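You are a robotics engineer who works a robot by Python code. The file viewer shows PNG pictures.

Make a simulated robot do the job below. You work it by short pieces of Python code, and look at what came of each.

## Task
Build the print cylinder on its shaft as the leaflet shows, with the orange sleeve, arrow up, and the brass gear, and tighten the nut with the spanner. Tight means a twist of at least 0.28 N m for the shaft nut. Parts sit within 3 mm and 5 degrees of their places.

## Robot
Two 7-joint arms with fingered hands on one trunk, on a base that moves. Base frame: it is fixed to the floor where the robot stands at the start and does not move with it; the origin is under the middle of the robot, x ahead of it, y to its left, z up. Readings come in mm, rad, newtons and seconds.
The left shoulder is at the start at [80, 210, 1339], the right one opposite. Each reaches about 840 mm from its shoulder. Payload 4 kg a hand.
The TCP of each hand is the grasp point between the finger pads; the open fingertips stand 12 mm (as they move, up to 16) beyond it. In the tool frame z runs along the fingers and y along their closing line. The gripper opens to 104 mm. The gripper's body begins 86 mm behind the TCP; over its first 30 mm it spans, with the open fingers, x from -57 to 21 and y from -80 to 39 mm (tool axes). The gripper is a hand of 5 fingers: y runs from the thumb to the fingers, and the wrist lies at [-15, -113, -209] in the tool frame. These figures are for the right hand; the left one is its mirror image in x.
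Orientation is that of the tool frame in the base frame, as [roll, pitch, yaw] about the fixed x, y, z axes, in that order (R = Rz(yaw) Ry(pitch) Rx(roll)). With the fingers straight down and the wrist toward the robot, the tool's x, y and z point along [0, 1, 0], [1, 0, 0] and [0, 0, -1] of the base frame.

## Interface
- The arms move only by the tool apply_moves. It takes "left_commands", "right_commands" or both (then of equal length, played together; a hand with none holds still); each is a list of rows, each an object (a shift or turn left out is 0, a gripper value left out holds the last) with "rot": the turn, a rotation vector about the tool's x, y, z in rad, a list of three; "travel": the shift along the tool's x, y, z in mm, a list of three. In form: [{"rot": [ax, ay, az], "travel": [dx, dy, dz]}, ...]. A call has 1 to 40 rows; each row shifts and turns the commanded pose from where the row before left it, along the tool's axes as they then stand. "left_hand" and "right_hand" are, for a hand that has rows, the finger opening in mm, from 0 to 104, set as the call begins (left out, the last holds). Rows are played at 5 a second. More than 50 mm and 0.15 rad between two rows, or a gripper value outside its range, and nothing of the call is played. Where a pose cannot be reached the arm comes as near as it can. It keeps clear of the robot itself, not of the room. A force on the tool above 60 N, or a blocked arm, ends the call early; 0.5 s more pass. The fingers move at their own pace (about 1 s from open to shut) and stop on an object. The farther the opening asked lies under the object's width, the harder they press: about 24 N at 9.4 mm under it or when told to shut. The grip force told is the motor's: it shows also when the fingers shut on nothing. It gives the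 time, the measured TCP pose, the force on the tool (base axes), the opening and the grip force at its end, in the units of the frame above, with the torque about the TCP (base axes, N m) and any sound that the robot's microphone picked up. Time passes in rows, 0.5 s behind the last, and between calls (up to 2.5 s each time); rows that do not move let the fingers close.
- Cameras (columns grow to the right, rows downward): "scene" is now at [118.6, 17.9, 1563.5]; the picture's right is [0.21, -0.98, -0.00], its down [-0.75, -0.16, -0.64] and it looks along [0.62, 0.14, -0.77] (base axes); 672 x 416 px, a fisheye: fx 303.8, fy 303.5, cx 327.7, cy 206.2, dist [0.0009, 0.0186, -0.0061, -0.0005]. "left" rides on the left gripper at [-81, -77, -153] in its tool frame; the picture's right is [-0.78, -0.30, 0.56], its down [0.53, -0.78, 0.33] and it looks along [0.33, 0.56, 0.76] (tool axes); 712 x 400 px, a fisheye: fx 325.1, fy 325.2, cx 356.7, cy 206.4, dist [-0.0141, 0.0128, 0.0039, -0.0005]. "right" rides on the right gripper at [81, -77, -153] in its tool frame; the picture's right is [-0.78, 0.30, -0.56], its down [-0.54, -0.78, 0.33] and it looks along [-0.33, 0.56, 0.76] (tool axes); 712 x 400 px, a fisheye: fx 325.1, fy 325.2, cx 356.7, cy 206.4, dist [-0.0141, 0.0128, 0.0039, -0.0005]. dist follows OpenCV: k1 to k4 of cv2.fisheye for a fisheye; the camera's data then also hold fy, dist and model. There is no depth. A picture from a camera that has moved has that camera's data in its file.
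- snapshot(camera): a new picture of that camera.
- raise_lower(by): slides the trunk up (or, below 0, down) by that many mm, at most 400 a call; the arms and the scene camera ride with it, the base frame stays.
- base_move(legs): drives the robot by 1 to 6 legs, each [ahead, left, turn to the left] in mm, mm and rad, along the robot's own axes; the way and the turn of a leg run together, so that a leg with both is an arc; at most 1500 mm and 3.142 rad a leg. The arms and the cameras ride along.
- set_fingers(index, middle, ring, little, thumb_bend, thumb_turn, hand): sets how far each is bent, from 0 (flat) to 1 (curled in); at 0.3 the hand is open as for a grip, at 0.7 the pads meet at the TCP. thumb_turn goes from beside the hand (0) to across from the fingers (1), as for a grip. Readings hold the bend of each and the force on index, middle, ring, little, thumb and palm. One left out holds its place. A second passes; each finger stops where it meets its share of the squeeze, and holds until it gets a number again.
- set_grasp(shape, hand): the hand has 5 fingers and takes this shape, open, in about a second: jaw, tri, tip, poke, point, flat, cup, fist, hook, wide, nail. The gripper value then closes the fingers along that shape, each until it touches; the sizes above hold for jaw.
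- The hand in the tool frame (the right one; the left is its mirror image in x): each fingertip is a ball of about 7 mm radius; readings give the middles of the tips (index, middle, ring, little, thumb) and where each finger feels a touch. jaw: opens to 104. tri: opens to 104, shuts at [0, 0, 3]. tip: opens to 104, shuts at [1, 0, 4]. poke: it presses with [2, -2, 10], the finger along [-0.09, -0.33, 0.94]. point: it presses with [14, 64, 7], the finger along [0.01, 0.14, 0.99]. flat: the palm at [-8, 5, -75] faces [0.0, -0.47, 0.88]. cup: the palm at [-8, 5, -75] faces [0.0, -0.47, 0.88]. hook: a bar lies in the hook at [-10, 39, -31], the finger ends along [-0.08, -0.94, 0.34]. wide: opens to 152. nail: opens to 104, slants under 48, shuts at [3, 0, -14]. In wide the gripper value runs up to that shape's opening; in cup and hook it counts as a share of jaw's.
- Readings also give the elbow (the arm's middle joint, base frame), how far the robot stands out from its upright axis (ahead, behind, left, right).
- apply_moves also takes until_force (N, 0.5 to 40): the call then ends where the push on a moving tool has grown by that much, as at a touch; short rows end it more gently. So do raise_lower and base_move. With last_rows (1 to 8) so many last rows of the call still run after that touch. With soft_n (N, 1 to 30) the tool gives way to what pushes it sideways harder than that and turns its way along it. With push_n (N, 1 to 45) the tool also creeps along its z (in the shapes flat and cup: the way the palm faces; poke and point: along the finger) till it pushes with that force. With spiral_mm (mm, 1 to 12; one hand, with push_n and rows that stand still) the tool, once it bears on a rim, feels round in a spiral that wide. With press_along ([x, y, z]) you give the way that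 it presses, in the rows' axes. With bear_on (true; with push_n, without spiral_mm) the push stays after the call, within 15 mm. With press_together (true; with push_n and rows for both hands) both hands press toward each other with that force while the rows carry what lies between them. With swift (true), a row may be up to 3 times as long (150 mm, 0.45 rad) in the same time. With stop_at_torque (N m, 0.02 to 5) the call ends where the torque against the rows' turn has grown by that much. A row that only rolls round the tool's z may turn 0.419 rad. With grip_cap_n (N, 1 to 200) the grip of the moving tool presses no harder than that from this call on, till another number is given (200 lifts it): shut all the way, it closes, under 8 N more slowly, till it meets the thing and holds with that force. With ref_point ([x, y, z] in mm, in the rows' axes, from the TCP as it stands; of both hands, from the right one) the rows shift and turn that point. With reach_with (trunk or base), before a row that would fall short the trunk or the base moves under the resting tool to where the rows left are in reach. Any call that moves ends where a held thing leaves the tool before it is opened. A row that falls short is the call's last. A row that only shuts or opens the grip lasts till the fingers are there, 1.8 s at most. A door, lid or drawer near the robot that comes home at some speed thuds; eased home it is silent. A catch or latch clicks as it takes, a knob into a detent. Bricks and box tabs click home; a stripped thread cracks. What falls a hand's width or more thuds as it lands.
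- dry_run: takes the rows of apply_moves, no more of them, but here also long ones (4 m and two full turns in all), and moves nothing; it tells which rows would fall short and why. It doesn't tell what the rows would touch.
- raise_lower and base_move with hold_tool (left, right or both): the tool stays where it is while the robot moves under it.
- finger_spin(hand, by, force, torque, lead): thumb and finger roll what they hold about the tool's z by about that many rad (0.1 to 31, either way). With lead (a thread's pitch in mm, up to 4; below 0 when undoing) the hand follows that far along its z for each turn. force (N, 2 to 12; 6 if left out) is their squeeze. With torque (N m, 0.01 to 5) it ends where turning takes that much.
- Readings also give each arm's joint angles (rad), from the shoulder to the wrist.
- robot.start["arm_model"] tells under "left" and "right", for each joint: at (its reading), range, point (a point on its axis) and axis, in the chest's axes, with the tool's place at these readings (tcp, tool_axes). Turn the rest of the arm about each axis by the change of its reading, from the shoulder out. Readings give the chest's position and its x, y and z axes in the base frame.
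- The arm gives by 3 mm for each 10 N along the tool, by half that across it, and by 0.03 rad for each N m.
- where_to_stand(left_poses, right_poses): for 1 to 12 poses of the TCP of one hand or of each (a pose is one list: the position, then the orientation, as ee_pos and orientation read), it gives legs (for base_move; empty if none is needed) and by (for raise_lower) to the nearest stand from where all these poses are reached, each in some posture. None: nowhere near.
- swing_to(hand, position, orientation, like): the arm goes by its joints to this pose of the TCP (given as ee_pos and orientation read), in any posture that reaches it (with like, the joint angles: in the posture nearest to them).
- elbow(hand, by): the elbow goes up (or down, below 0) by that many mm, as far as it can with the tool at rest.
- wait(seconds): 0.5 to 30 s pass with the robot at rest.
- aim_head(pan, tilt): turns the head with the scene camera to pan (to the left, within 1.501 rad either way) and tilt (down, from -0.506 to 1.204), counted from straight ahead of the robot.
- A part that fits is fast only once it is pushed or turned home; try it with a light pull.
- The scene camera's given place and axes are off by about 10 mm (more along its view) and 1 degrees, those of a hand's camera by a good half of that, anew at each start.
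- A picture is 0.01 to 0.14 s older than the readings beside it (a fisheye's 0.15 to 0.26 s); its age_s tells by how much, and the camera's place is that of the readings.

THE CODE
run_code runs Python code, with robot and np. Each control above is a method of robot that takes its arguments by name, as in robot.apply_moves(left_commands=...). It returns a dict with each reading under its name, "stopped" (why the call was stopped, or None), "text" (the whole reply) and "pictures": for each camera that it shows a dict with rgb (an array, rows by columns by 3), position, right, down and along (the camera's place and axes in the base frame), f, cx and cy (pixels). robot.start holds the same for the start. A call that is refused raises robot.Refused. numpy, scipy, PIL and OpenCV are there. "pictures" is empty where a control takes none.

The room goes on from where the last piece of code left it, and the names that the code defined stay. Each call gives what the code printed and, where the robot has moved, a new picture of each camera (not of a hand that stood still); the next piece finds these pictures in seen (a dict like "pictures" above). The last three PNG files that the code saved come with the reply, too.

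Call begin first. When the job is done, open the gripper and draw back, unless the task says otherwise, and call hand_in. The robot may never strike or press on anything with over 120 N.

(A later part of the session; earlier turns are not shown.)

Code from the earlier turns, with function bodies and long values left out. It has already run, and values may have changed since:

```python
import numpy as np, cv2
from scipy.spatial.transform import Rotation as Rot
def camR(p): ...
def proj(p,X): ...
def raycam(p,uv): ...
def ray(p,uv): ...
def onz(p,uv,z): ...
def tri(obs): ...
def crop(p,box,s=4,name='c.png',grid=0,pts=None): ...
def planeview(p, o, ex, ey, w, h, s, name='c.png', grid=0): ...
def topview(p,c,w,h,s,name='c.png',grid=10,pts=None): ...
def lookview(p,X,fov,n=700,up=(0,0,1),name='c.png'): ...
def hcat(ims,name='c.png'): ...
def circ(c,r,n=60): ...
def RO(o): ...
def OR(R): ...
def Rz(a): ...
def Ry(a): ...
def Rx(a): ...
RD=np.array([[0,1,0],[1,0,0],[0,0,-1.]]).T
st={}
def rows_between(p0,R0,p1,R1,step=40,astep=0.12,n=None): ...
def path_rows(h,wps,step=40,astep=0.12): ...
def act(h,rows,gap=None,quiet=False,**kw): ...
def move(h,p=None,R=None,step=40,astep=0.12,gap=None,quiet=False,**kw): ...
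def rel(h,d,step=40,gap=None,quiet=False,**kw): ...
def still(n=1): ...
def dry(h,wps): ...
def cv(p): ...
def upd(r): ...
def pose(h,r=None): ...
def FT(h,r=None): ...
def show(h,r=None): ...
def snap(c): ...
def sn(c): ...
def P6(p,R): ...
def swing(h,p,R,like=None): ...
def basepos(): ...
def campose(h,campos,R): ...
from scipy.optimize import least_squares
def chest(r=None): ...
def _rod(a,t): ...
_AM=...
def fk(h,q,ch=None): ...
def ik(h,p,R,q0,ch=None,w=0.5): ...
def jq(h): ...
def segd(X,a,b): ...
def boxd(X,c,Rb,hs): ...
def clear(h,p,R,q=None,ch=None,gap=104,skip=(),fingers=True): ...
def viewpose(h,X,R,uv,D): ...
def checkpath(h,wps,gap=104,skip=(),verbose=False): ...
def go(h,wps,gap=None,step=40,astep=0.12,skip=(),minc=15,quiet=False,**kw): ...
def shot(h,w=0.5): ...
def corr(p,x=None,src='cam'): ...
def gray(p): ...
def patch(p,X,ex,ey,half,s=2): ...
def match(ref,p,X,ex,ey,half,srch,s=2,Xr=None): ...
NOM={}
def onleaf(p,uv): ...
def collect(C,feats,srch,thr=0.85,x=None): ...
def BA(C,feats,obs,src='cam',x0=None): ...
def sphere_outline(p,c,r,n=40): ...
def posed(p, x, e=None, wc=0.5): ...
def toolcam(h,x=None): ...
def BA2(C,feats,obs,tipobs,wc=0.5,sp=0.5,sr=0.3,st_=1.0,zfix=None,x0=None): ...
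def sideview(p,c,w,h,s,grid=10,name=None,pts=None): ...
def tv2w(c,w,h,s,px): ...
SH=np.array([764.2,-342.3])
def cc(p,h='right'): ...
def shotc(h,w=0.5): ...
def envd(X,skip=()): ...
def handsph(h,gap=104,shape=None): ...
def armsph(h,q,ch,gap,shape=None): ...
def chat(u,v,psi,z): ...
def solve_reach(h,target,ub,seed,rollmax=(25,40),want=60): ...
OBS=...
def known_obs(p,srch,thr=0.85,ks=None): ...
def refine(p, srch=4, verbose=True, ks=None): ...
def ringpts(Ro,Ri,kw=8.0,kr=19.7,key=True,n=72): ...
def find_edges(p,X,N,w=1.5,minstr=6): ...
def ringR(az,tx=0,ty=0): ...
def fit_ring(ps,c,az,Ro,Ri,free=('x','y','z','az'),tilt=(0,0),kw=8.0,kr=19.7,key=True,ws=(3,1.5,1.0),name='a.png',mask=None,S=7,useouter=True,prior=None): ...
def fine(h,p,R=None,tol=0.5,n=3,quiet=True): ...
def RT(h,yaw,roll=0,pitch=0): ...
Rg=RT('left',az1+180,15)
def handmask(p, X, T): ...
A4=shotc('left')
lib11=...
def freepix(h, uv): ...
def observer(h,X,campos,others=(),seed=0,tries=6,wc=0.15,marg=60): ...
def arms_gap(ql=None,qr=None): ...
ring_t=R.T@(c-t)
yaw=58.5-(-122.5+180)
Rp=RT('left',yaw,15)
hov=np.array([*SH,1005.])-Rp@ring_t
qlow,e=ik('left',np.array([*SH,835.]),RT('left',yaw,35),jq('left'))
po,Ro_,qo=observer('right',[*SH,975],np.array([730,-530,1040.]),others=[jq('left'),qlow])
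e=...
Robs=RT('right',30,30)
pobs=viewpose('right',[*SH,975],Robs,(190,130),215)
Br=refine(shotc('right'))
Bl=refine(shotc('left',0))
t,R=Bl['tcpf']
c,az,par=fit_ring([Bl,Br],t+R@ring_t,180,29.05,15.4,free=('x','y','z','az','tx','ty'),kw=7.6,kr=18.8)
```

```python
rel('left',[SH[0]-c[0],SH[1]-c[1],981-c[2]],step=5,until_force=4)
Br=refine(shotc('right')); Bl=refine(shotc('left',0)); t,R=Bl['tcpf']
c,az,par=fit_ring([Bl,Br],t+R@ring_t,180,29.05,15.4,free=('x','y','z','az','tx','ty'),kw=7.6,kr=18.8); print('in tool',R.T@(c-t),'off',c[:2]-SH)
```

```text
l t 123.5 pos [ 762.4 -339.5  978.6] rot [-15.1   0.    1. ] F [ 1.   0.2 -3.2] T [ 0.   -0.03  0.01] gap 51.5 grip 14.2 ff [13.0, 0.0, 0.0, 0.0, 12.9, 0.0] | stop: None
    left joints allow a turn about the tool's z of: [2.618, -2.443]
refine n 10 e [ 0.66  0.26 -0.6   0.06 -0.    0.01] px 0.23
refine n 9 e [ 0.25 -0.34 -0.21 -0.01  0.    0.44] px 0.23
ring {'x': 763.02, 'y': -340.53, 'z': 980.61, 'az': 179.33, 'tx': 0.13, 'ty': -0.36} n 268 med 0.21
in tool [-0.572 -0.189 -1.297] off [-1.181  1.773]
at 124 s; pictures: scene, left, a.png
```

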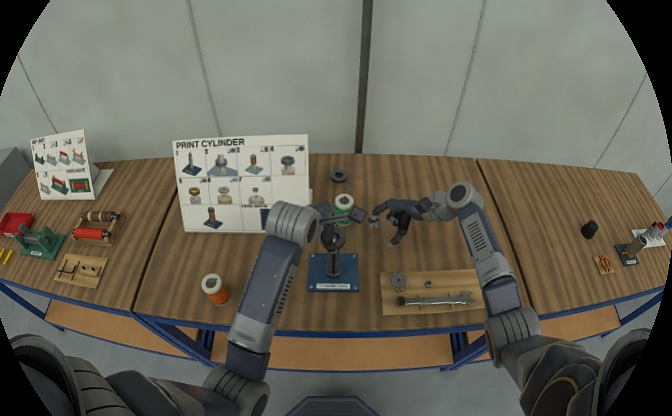

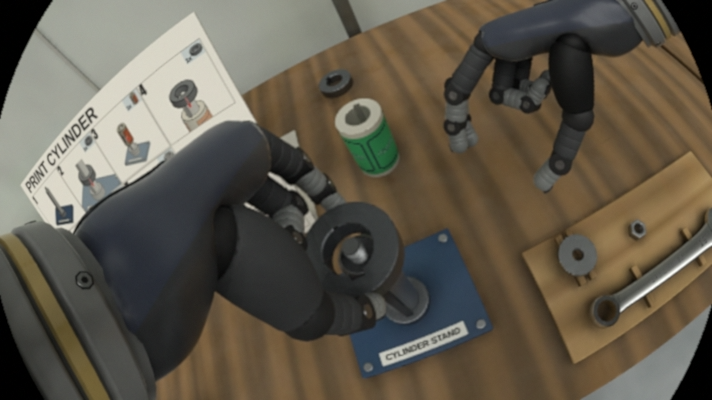

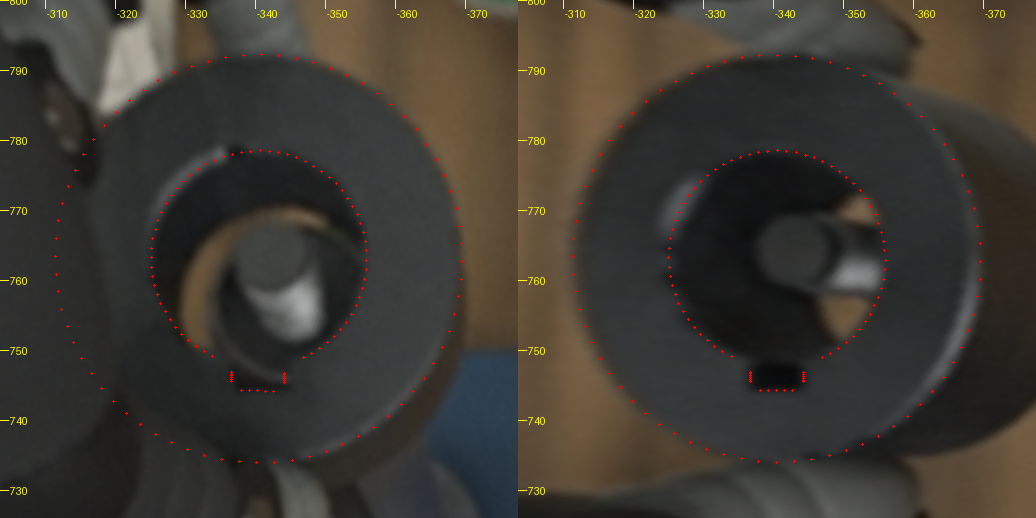

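```python
def meas(hh='left',c_t=None,Ro=29.05,Ri=15.4,az=180,name=None,free=('x','y','z','az','tx','ty'),**kw):
    oh='right' if hh=='left' else 'left'
    b=refine(shotc(oh),verbose=False); a=refine(shotc(hh,0),verbose=False); t,R=a['tcpf']
    c,az,par=fit_ring([a,b],t+R@(ring_t if c_t is None else c_t),az,Ro,Ri,free=free,kw=7.6,kr=18.8,name=name,**kw)
    print('   off',(c[:2]-SH).round(2),'tcp',t.round(1)); return c,az,par,a,b
for i in range(4):
    d=SH-c[:2]
    if np.linalg.norm(d)<0.6: break
    rel('left',[d[0],d[1],0],step=2,quiet=True)
    c,az,par,Bl,Br=meas(name='a.png')
```

```text
ring {'x': 765.01, 'y': -342.93, 'z': 980.5, 'az': 179.62, 'tx': 0.65, 'ty': -0.23} n 272 med 0.28
   off [ 0.81 -0.63] tcp [ 765.1 -343.1  979.2]
ring {'x': 764.36, 'y': -342.27, 'z': 980.13, 'az': 180.39, 'tx': 0.2, 'ty': -0.31} n 256 med 0.23
   off [0.16 0.03] tcp [ 764.3 -341.9  978.8]
at 126 s; pictures: scene, a.png
```

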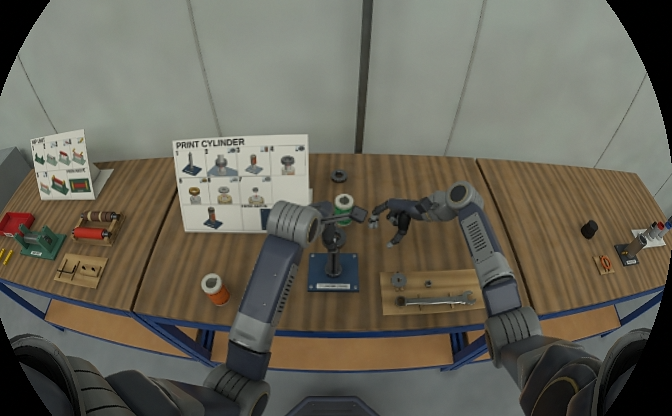

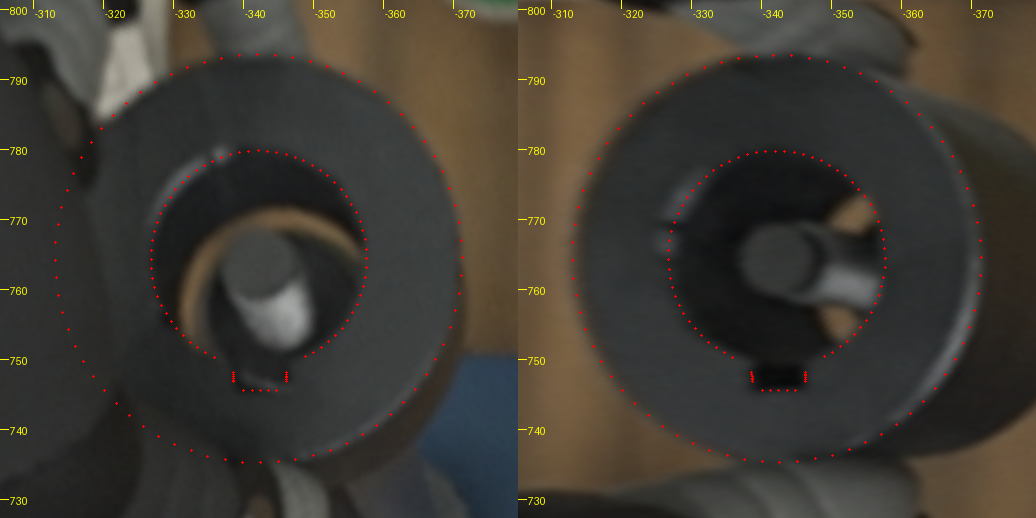

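```python
r=rel('left',[0,0,-28],step=1.5,until_force=5)
Br=shotc('right'); sideview(Br,[*SH,970],120,140,6,name='b.png')
```

```text
l t 130.4 pos [ 764.3 -341.9  950.4] rot [-15.1  -0.1   0.9] F [-0.9 -1.1 -1.4] T [-0.01 -0.03  0.  ] gap 51.3 grip 13.6 ff [13.3, 0.0, 0.0, 0.0, 13.8, 0.0] | stop: None
    left joints allow a turn about the tool's z of: [2.443, -2.269]
at 131 s; pictures: scene, left, b.png
```

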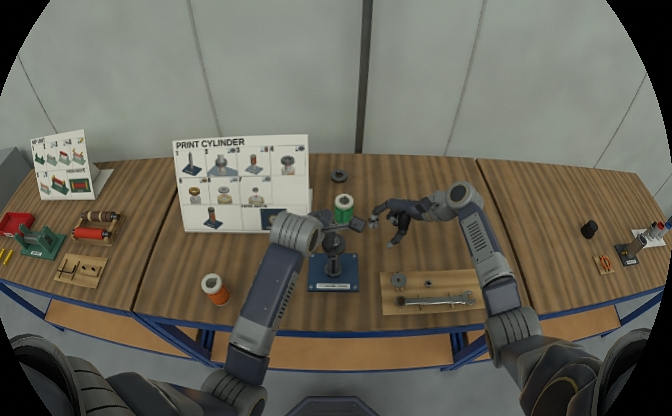

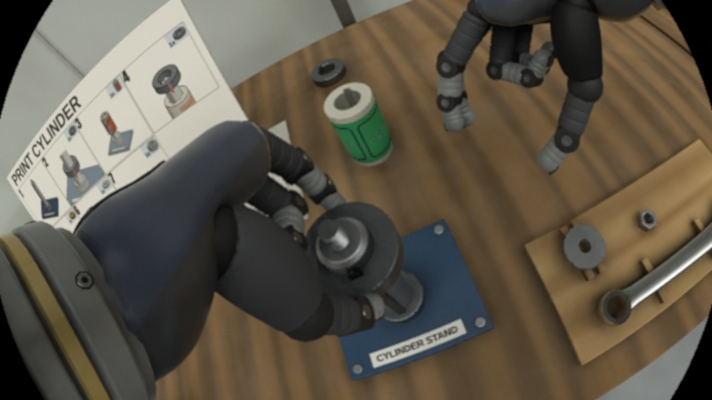

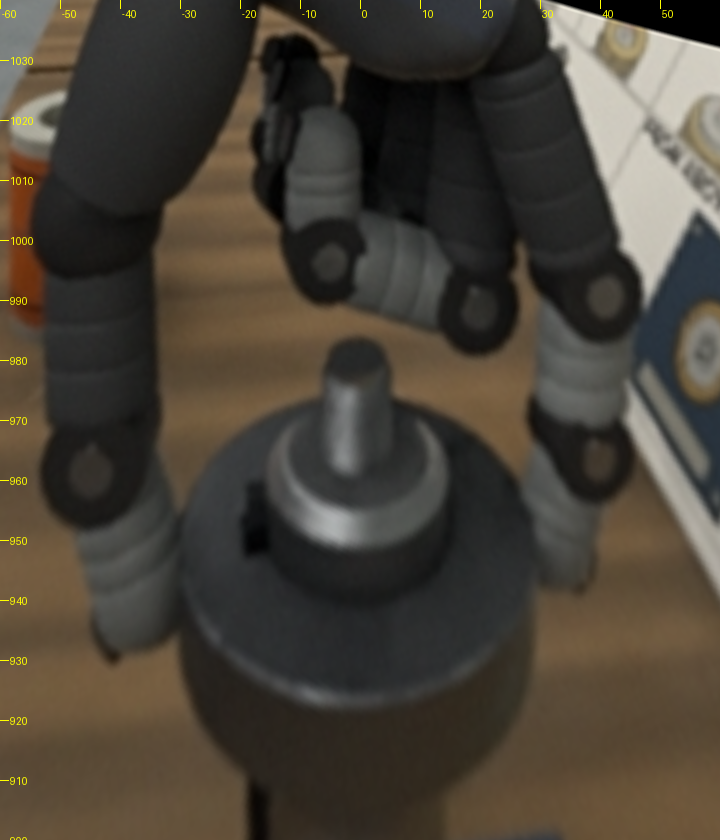

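```python
rows=[{'rot':[0,-np.radians(2),0],'travel':[0,0,0]} for i in range(9)]
r=act('left',rows,ref_point=[0,0,3.3],grip_cap_n=9,until_force=8)
c,az,par,Bl,Br=meas(c_t=np.array([-2.7,0,-0.8]),name='a.png')
sideview(Br,[*SH,970],120,140,6,name='b.png'); print(jq('left'),arms_gap())
```

```text
l t 133.2 pos [ 764.1 -340.8  950.8] rot [-32.9  -0.4   1.1] F [-0.5 -0.5 -1.8] T [-0.01 -0.01 -0.06] gap 52.9 grip 8.9 ff [8.8, 0.0, 0.0, 0.1, 9.2, 0.1] | stop: None
    left joints allow a turn about the tool's z of: [2.269, -2.618]
ring {'x': 764.24, 'y': -342.38, 'z': 952.26, 'az': 180.78, 'tx': 0.9, 'ty': -0.58} n 223 med 0.24
   off [ 0.04 -0.08] tcp [ 764.8 -340.6  950.9]
[-0.44   0.267  0.241  1.496  0.305 -0.986  0.321] 90.0
at 134 s; pictures: scene, left, a.png, b.png
```

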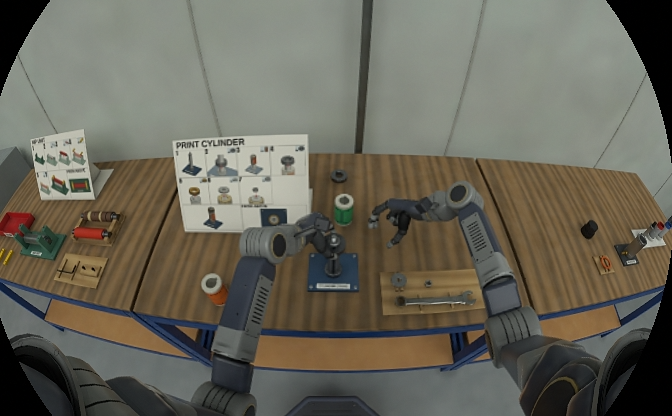

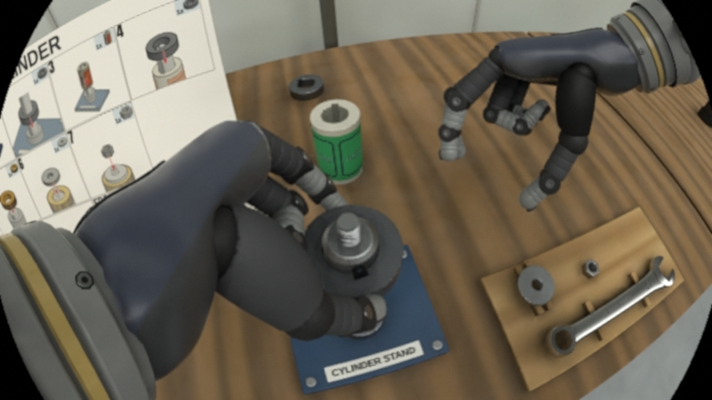

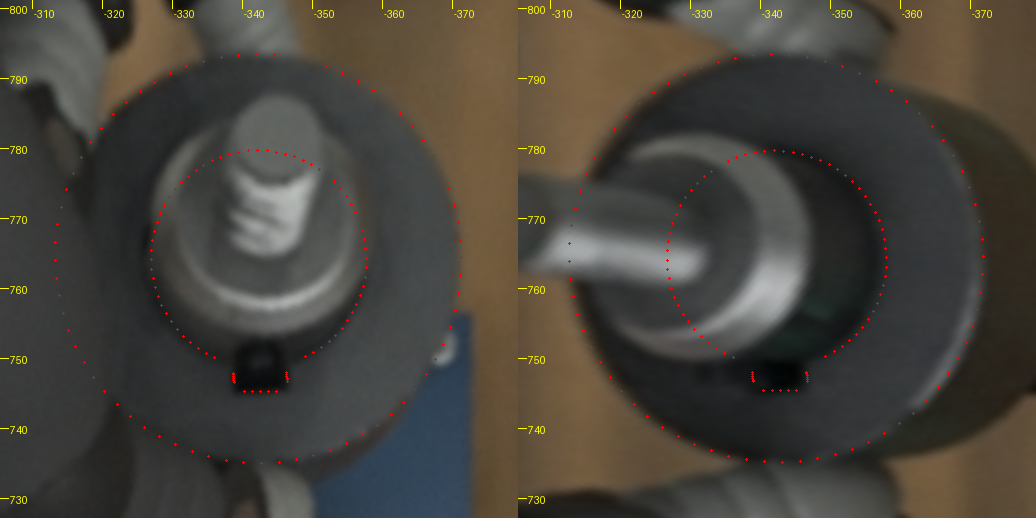

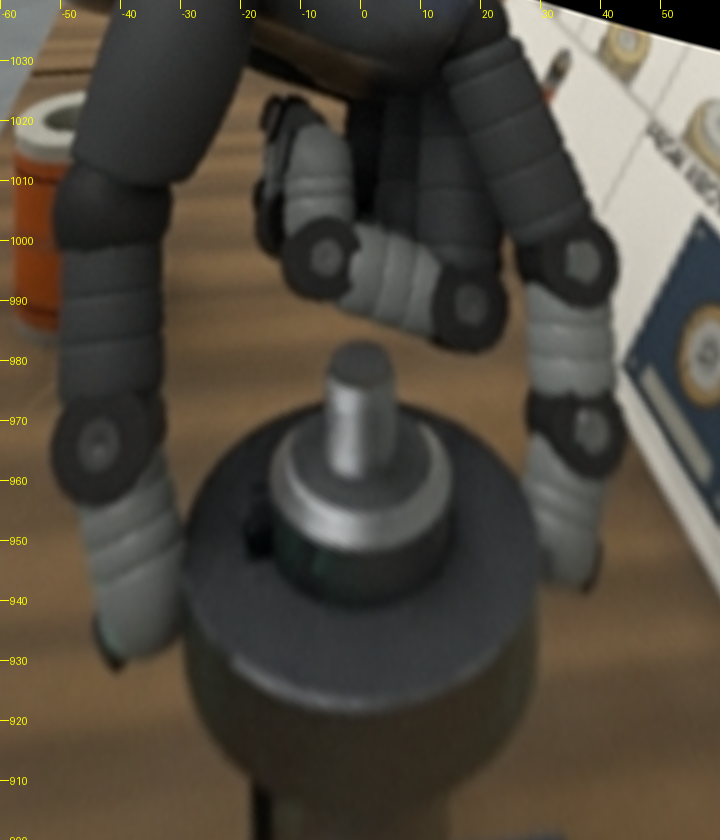

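```python
r=rel('left',[0,0,-60],step=3,until_force=5); print(jq('left'),st['left_finger forces'])
```

```text
l t 138.1 pos [ 765.  -342.   892.6] rot [-32.8  -0.4   1.1] F [-0.1  1.  -0.4] T [-0.02  0.07 -0.02] gap 52.9 grip 8.5 ff [8.5, 0.0, 0.0, 0.0, 9.3, 0.0] | stop: None
    left joints allow a turn about the tool's z of: [1.745, -2.269]
[-0.433  0.237  0.234  1.333  0.365 -0.806  0.239] [8.5, 0.0, 0.0, 0.0, 9.3, 0.0]
at 138 s; pictures: scene, left
```

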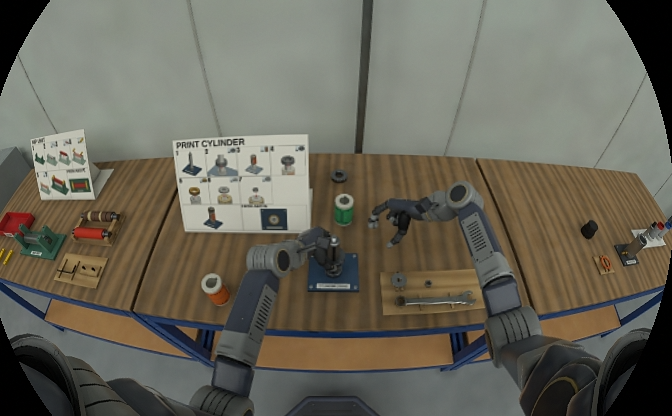

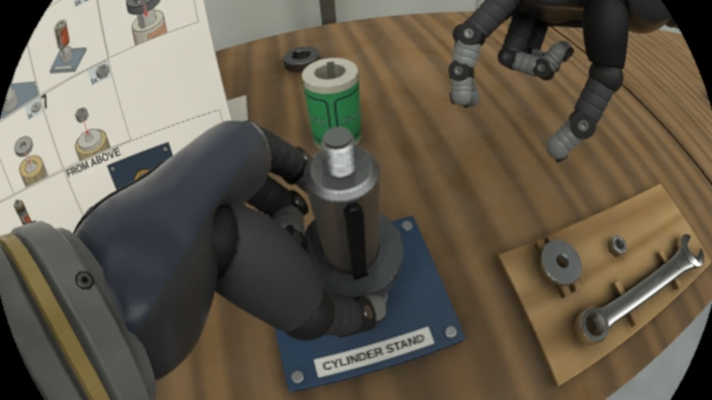

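```python
r=rel('left',[0,0,-42],step=3,until_force=5)
if not r['stopped']: r=rel('left',[0,0,-16],step=1.2,until_force=4)
Br=refine(shotc('right')); sideview(Br,[*SH,860],140,140,6,name='b.png')
```

```text
l t 141.4 pos [ 763.9 -340.5  849.8] rot [-32.8  -0.4   1.1] F [-1.   1.7 -0.4] T [ 0.01  0.01 -0.04] gap 52.8 grip 9.1 ff [8.9, 0.0, 0.0, 0.0, 8.9, 0.0] | stop: None
    left joints allow a turn about the tool's z of: [1.571, -2.094]
l t 144.0 pos [ 763.2 -342.   842.2] rot [-32.8  -0.5   1.1] F [-0.4  0.7  0.3] T [ 0.01 -0.11  0.  ] gap 53.1 grip 9.2 ff [8.6, 0.0, 0.0, 0.0, 8.7, 0.0] | stop: stopped in row 11 (left hand): the force on the tool changed by as much as was asked; the commanded pose now lies on the row's line, as far along as the tool got
    left joints allow a turn about the tool's z of: [1.396, -2.094] / stopped in row 11 (left hand): the force on the tool changed by as much as was asked; the commanded pose now lies on the row's line, as far along as the tool got
refine n 7 e [ 0.77  0.46 -0.72  0.06  0.09 -0.13] px 0.29
at 145 s; pictures: scene, left, b.png
```

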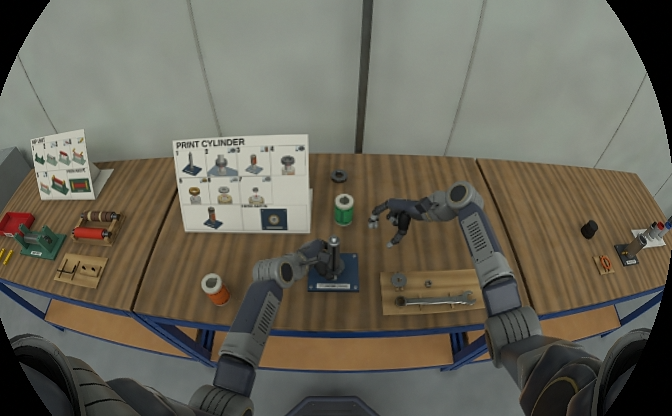

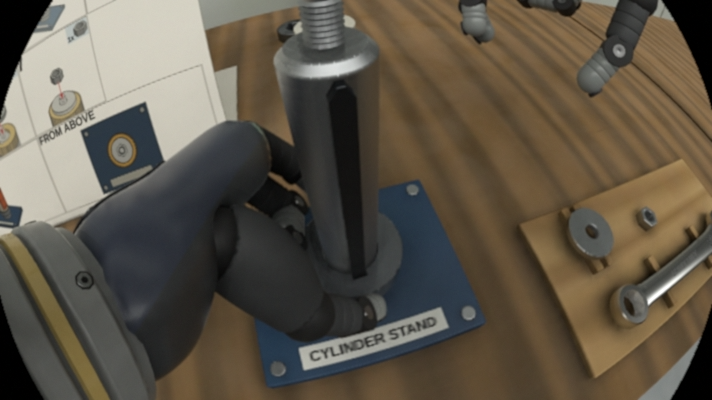

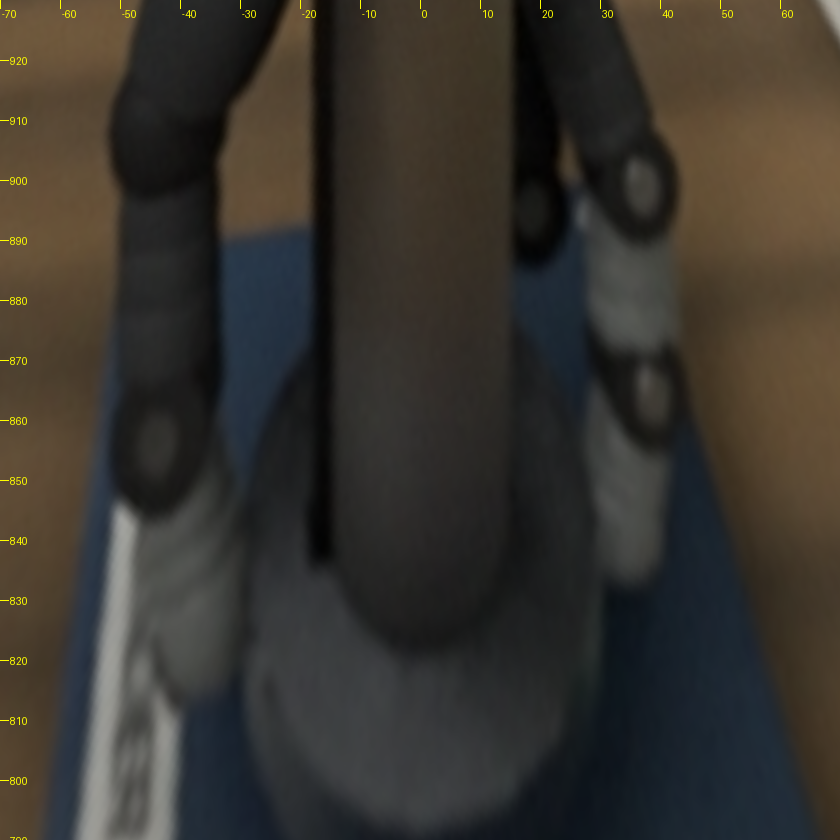

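```python
act('left',still(1),gap=80)
rel('left',[0,45,30],step=10,until_force=8)
rel('left',[-10,50,120],step=30)
Bl=refine(shotc('left')); Br=refine(shotc('right',0))
c,az,par=fit_ring([Bl,Br],[*SH,843],180,29.05,0,free=('z',),key=False)
hcat([sideview(Bl,[*SH,850],100,120,6),sideview(Br,[*SH,850],100,120,6)],'b.png')
```

```text
l t 146.1 pos [ 764.8 -340.8  841.9] rot [-32.8  -0.4   1.1] F [0.3 1.3 0.7] T [ 0.04 -0.   -0.01] gap 80.2 grip 0.1 ff [0.0, 0.1, 0.0, 0.0, 0.1, 0.1] | stop: None
    left joints allow a turn about the tool's z of: [1.396, -2.094]
l t 148.6 pos [ 762.8 -297.1  872.1] rot [-32.8  -0.4   1.1] F [-0.2  0.2  0.1] T [ 0.03  0.01 -0.04] gap 80.2 grip 0.1 ff [0.0, 0.0, 0.1, 0.0, 0.1, 0.1] | stop: None
    left joints allow a turn about the tool's z of: [1.571, -2.443]
l t 150.8 pos [ 755.7 -246.4  988.9] rot [-32.8  -0.4   1.1] F [ 0.8  0.2 -0.1] T [0.03 0.   0.01] gap 80.2 grip 0.1 ff [0.0, 0.1, 0.1, 0.0, 0.0, 0.0] | stop: None
    left joints allow a turn about the tool's z of: [2.967, -3.316]
refine n 10 e [-0.24  0.63 -0.03  0.01 -0.05 -0.03] px 0.18
refine n 10 e [ 0.66  0.2  -0.67  0.07 -0.02  0.  ] px 0.22
ring {'z': 843.72} n 74 med 0.36
at 151 s; pictures: scene, left, a.png, b.png
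```

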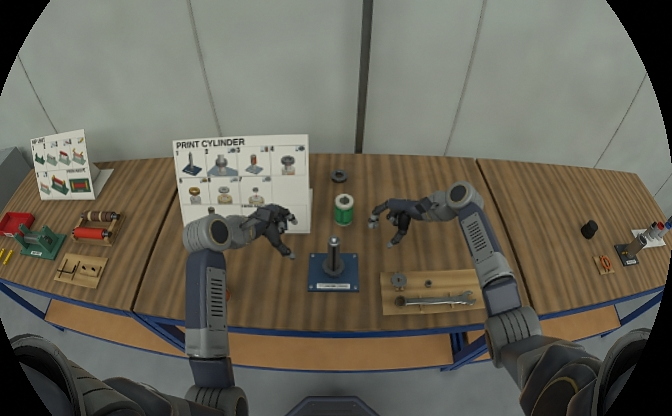

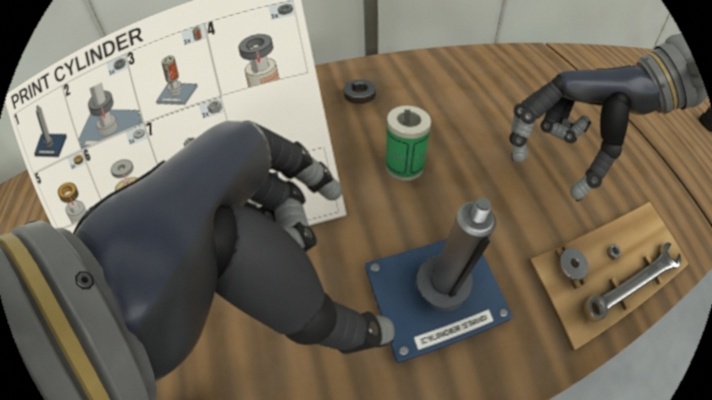

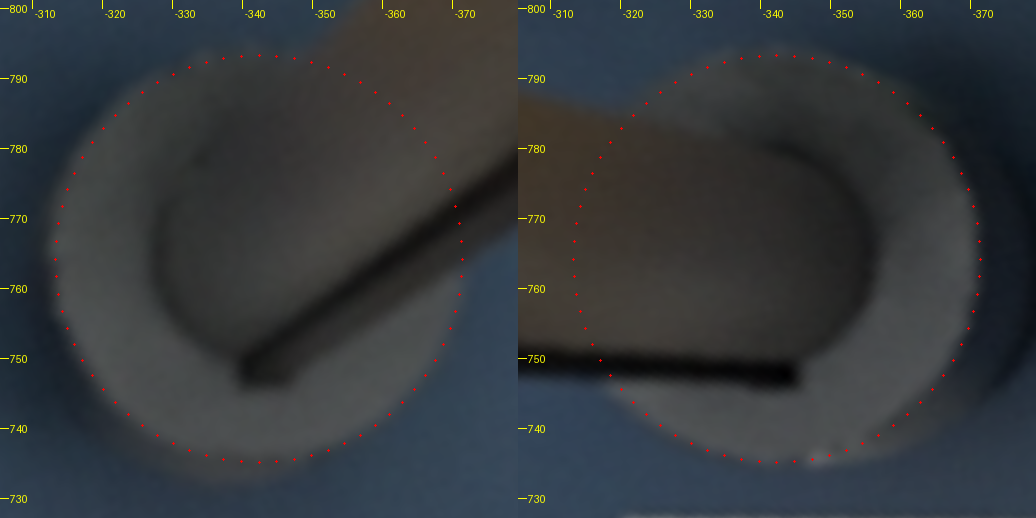

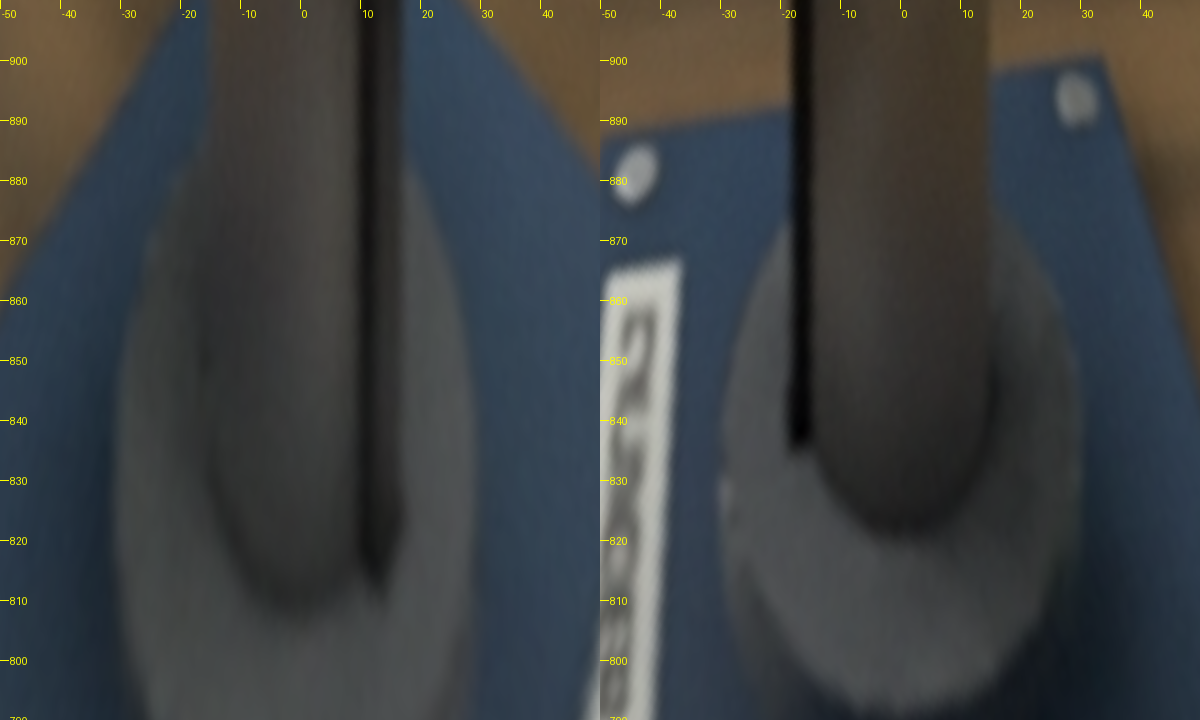

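```python
OBS['shaft']=([*SH,802],[*SH,966],17)
go('left',[([700,-120,1020],RT('left',10,10))])
upd(robot.set_grasp(shape='tri',hand='left'))
go('left',[([690,10,1000],RT('left',15,0))],gap=85)
A1=shotc('left')
go('left',[([676,-31,945],RT('left',70,0))],skip=('orange',)); print(jq('left'))
A2=shotc('left')
c2,az2,par=fit_ring([A1,A2],[676,-31,889],-44,28,15.4,free=('x','y','z','az','Ro','Ri'),kw=7.6,kr=18.8)
```

```text
l t 152.5 pos [ 699.6 -119.5 1023. ] rot [-10.2   0.3  10.3] F [-0.9 -0.6  0.9] T [-0.01 -0.04  0.  ] gap 80.2 grip 0.0 ff [0.0, 0.1, 0.0, 0.0, 0.0, 0.0] | stop: None
    left joints allow a turn about the tool's z of: [3.665, -3.491]
l t 154.9 pos [ 688.     7.9 1001.1] rot [-0.2 -0.1 14.9] F [ 0.2 -0.6  0.9] T [-0.02 -0.   -0.03] gap 85.9 grip 0.1 ff [0.0, 0.1, 0.0, 0.0, 0.0, 0.1] | stop: None
    left joints allow a turn about the tool's z of: [3.491, -3.491]
l t 157.7 pos [675.7 -28.1 945. ] rot [ 0.1 -0.5 70. ] F [ 0.4 -0.   0.5] T [-0.03  0.01 -0.04] gap 86.4 grip 0.0 ff [0.1, 0.1, 0.0, 0.1, 0.1, 0.0] | stop: None
    left joints allow a turn about the tool's z of: [4.538, -2.443]
[-0.227  0.194  0.258  1.703 -0.648 -1.593  1.065]
ring {'x': 676.32, 'y': -30.82, 'z': 889.92, 'az': -45.37, 'Ro': 27.31, 'Ri': 15.2} n 301 med 0.1
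at 158 s; pictures: scene, left, a.png
```

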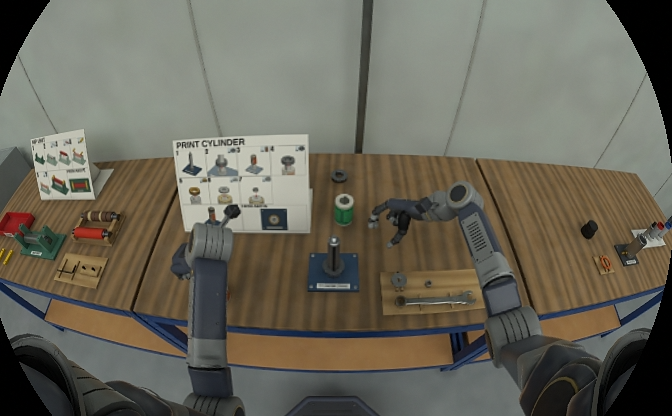

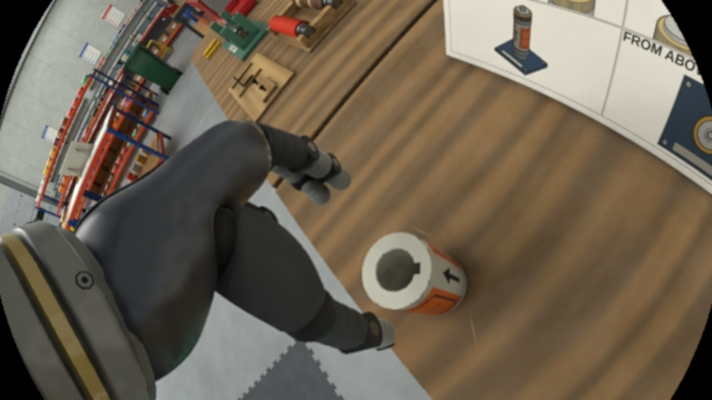

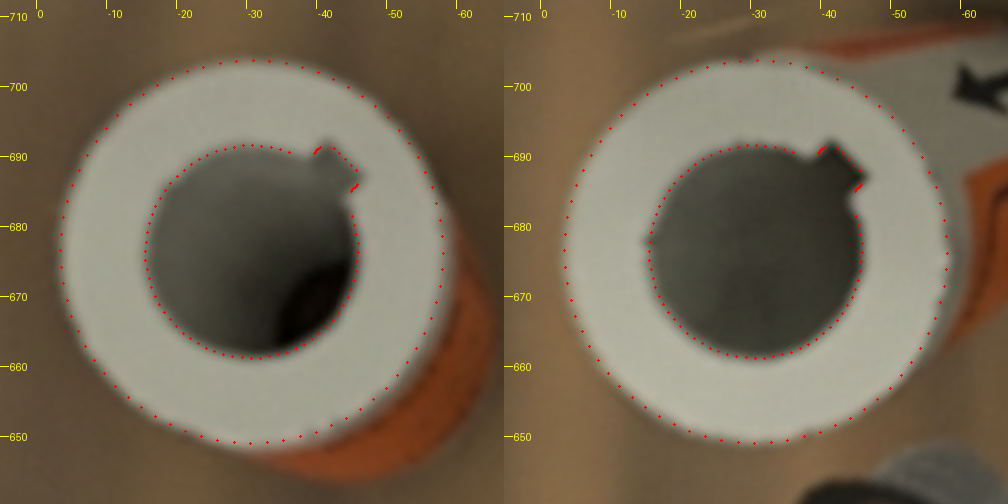

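```python
Rg=RT('left',70,0)
move('left',[c2[0],c2[1],900],Rg,step=12,gap=78,quiet=True)
move('left',[c2[0],c2[1],882],Rg,step=4,until_force=4)
def centre_on(h,c,az,Ro,Ri,ppz=3.5,tol=0.8,n=3,key=True,off=(0,0,0)):
    for i in range(n):
        A=shotc(h); t,R=A['tcpf']
        cc,a,par=fit_ring([A],c,az,Ro,Ri,free=('x','y','az') if key else ('x','y'),kw=7.6,kr=18.8,name=None,key=key)
        d=cc-(t+R@(np.array([0,0,ppz])+off)); d[2]=0; print('   d',d.round(2))
        if np.linalg.norm(d)<tol: break
        rel(h,d,step=2,quiet=True)
    return cc,a
centre_on('left',c2,az2,27.3,15.2)
act('left',still(2),gap=35,grip_cap_n=16)
rel('left',[0,0,30],step=6)
A=shotc('left'); t,R=A['tcpf']
c,az,par=fit_ring([A],c2+[0,0,30],az2,27.3,15.2,free=('x','y','z','az','tx','ty'),kw=7.6,kr=18.8); ring_t=R.T@(c-t); print('in tool',ring_t)
```

```text
l t 160.6 pos [677.6 -33.1 880.6] rot [-0.1 -0.1 69.9] F [ 0.1 -0.  -0.6] T [-0.02  0.02 -0.01] gap 80.1 grip 0.0 ff [0.0, 0.0, 0.0, 0.1, 0.1, 0.1] | stop: None
    left joints allow a turn about the tool's z of: [4.189, -2.269]
ring {'x': 676.55, 'y': -32.62, 'az': -44.89} n 123 med 0.21
   d [-1.29  0.2   0.  ]
ring {'x': 675.9, 'y': -31.57, 'az': -44.9} n 132 med 0.2
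   d [0.   0.76 0.  ]
l t 164.0 pos [675.4 -32.4 880.3] rot [-0.1 -0.1 70. ] F [ 0.7 -0.7  0.1] T [0.   0.01 0.04] gap 46.6 grip 15.8 ff [6.6, 9.0, 0.0, 0.0, 15.6, 0.0] | stop: None
    left joints allow a turn about the tool's z of: [4.363, -2.269]
l t 165.4 pos [675.6 -31.6 912.6] rot [-0.2  0.3 70.3] F [-0.9 -0.8 -1.6] T [-0.01 -0.02  0.  ] gap 46.3 grip 16.4 ff [6.7, 8.9, 0.1, 0.0, 15.5, 0.1] | stop: None
    left joints allow a turn about the tool's z of: [4.538, -2.443]
ring {'x': 676.45, 'y': -34.67, 'z': 922.73, 'az': -42.98, 'tx': -1.94, 'ty': -0.39} n 127 med 0.22
in tool [ -0.636  -2.23  -10.68 ]
at 166 s; pictures: scene, left, a.png
```

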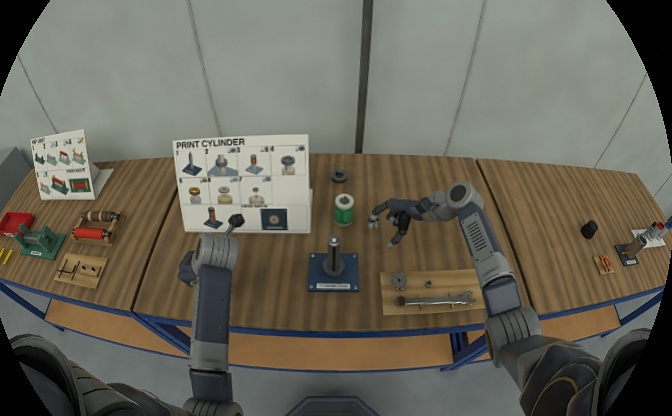

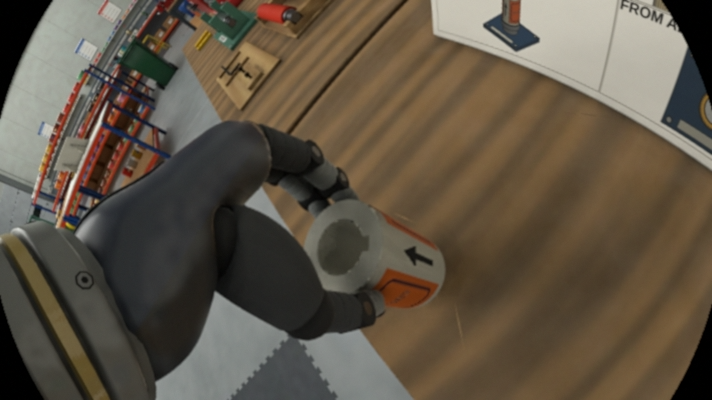

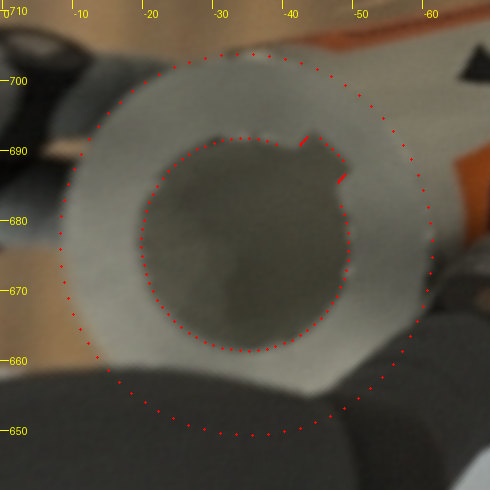

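```python
yaw=70.3-(180-43.0); Rp=RT('left',yaw,0)
hov=np.array([*SH,1085.])-Rp@ring_t
wps=[([700,-40,1040],RT('left',60,0)),([740,-160,1085],RT('left',0,0)),(hov+[0,0,8],Rp)]
print(checkpath('left',wps,verbose=True))
q_,e=ik('left',hov,Rp,np.array([-0.2,0.7,0.2,1.3,0.5,-1.6,-1.0])); print(q_,e,arms_gap(ql=q_))
go('left',wps,step=30,astep=0.09); print(jq('left'))
move('left',hov,Rp,step=5)
```

```text
[ 700.  -40. 1040.] [-0.19  0.4   0.22  1.82 -0.63 -1.77  0.73] 0.0 (137.0, 'orange', 'hand')
   [ 740. -160. 1085.] [-0.16  0.51  0.14  1.87 -0.07 -1.72 -0.03] 0.0 (189.4, 'shaft', 'hand')
   [ 766. -344. 1082.] [-0.26  0.79  0.03  1.35  0.49 -1.7  -0.76] 0.0 (103.1, 'shaft', 'hand')
((50.6, 'orange', 'hand'), np.float64(0.0))
[-0.322  0.781  0.132  1.341  0.428 -1.707 -0.813] 0.00043639150782668045 79.0
l t 172.7 pos [ 766.8 -345.4 1081.2] rot [ -0.1  -0.  -66.9] F [-0.1  0.3 -1.8] T [ 0.03  0.01 -0.01] gap 45.6 grip 16.6 ff [6.4, 10.0, 0.0, 0.1, 15.3, 0.0] | stop: None
    left joints allow a turn about the tool's z of: [1.571, -3.142]
[-0.269  0.782  0.044  1.363  0.485 -1.712 -0.768]
l t 173.5 pos [ 764.3 -344.3 1073.6] rot [ -0.2  -0.  -66.9] F [-0.5  0.8 -2.1] T [ 0.    0.01 -0.02] gap 45.6 grip 16.0 ff [6.4, 10.0, 0.0, 0.0, 15.1, 0.0] | stop: None
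    left joints allow a turn about the tool's z of: [1.571, -3.142]
at 174 s; pictures: scene, left
```

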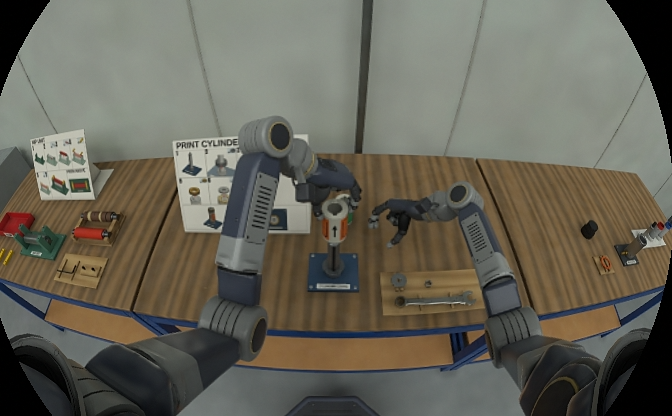

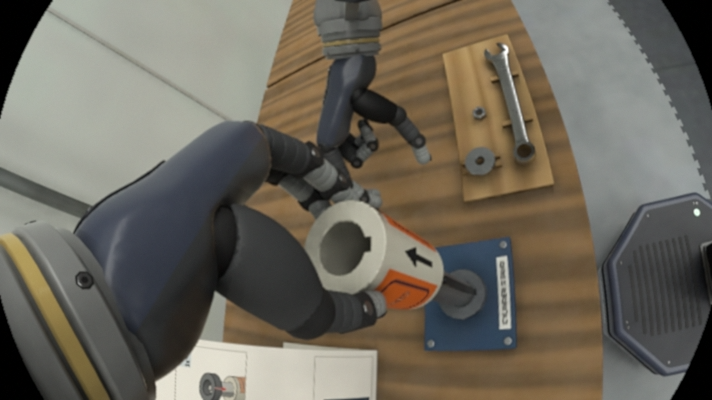

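```python
Robs2=RT('right',30,32); pobs2=pose('right')[0]+np.array([0,-25,70])
go('right',[(pobs2,Robs2)]); print(arms_gap())
Br=refine(shotc('right')); Bl=refine(shotc('left',0)); t,R=Bl['tcpf']
c,az,par=fit_ring([Bl],t+R@ring_t,180,27.3,15.2,free=('x','y','z','az','tx','ty'),kw=7.6,kr=18.8); print('in tool',R.T@(c-t),'off',c[:2]-SH)
hcat([sideview(Bl,[*SH,1000],90,240,4.5),sideview(Br,[*SH,1000],90,240,4.5)],'b.png')
```

```text
r t 174.5 pos [ 804.3 -489.8 1002.7] rot [32.   0.  29.9] F [0.  0.5 0. ] T [-0.01 -0.01  0.  ] gap 55.5 grip 0.0 ff [0.0, 0.1, 0.0, 0.0, 0.0, 0.0] | stop: None
    right joints allow a turn about the tool's z of: [2.443, -0.873]
108.0
refine n 9 e [ 1.61 -0.16 -0.47 -0.08 -0.26  0.07] px 0.18
refine n 9 e [-0.28  0.19 -0.18  0.    0.11  0.18] px 0.11
ring {'x': 763.3, 'y': -342.57, 'z': 1082.02, 'az': 178.75, 'tx': 0.52, 'ty': -0.4} n 130 med 0.1
in tool [-0.487 -1.888 -8.284] off [-0.895 -0.271]
at 175 s; pictures: scene, right, a.png, b.png
```

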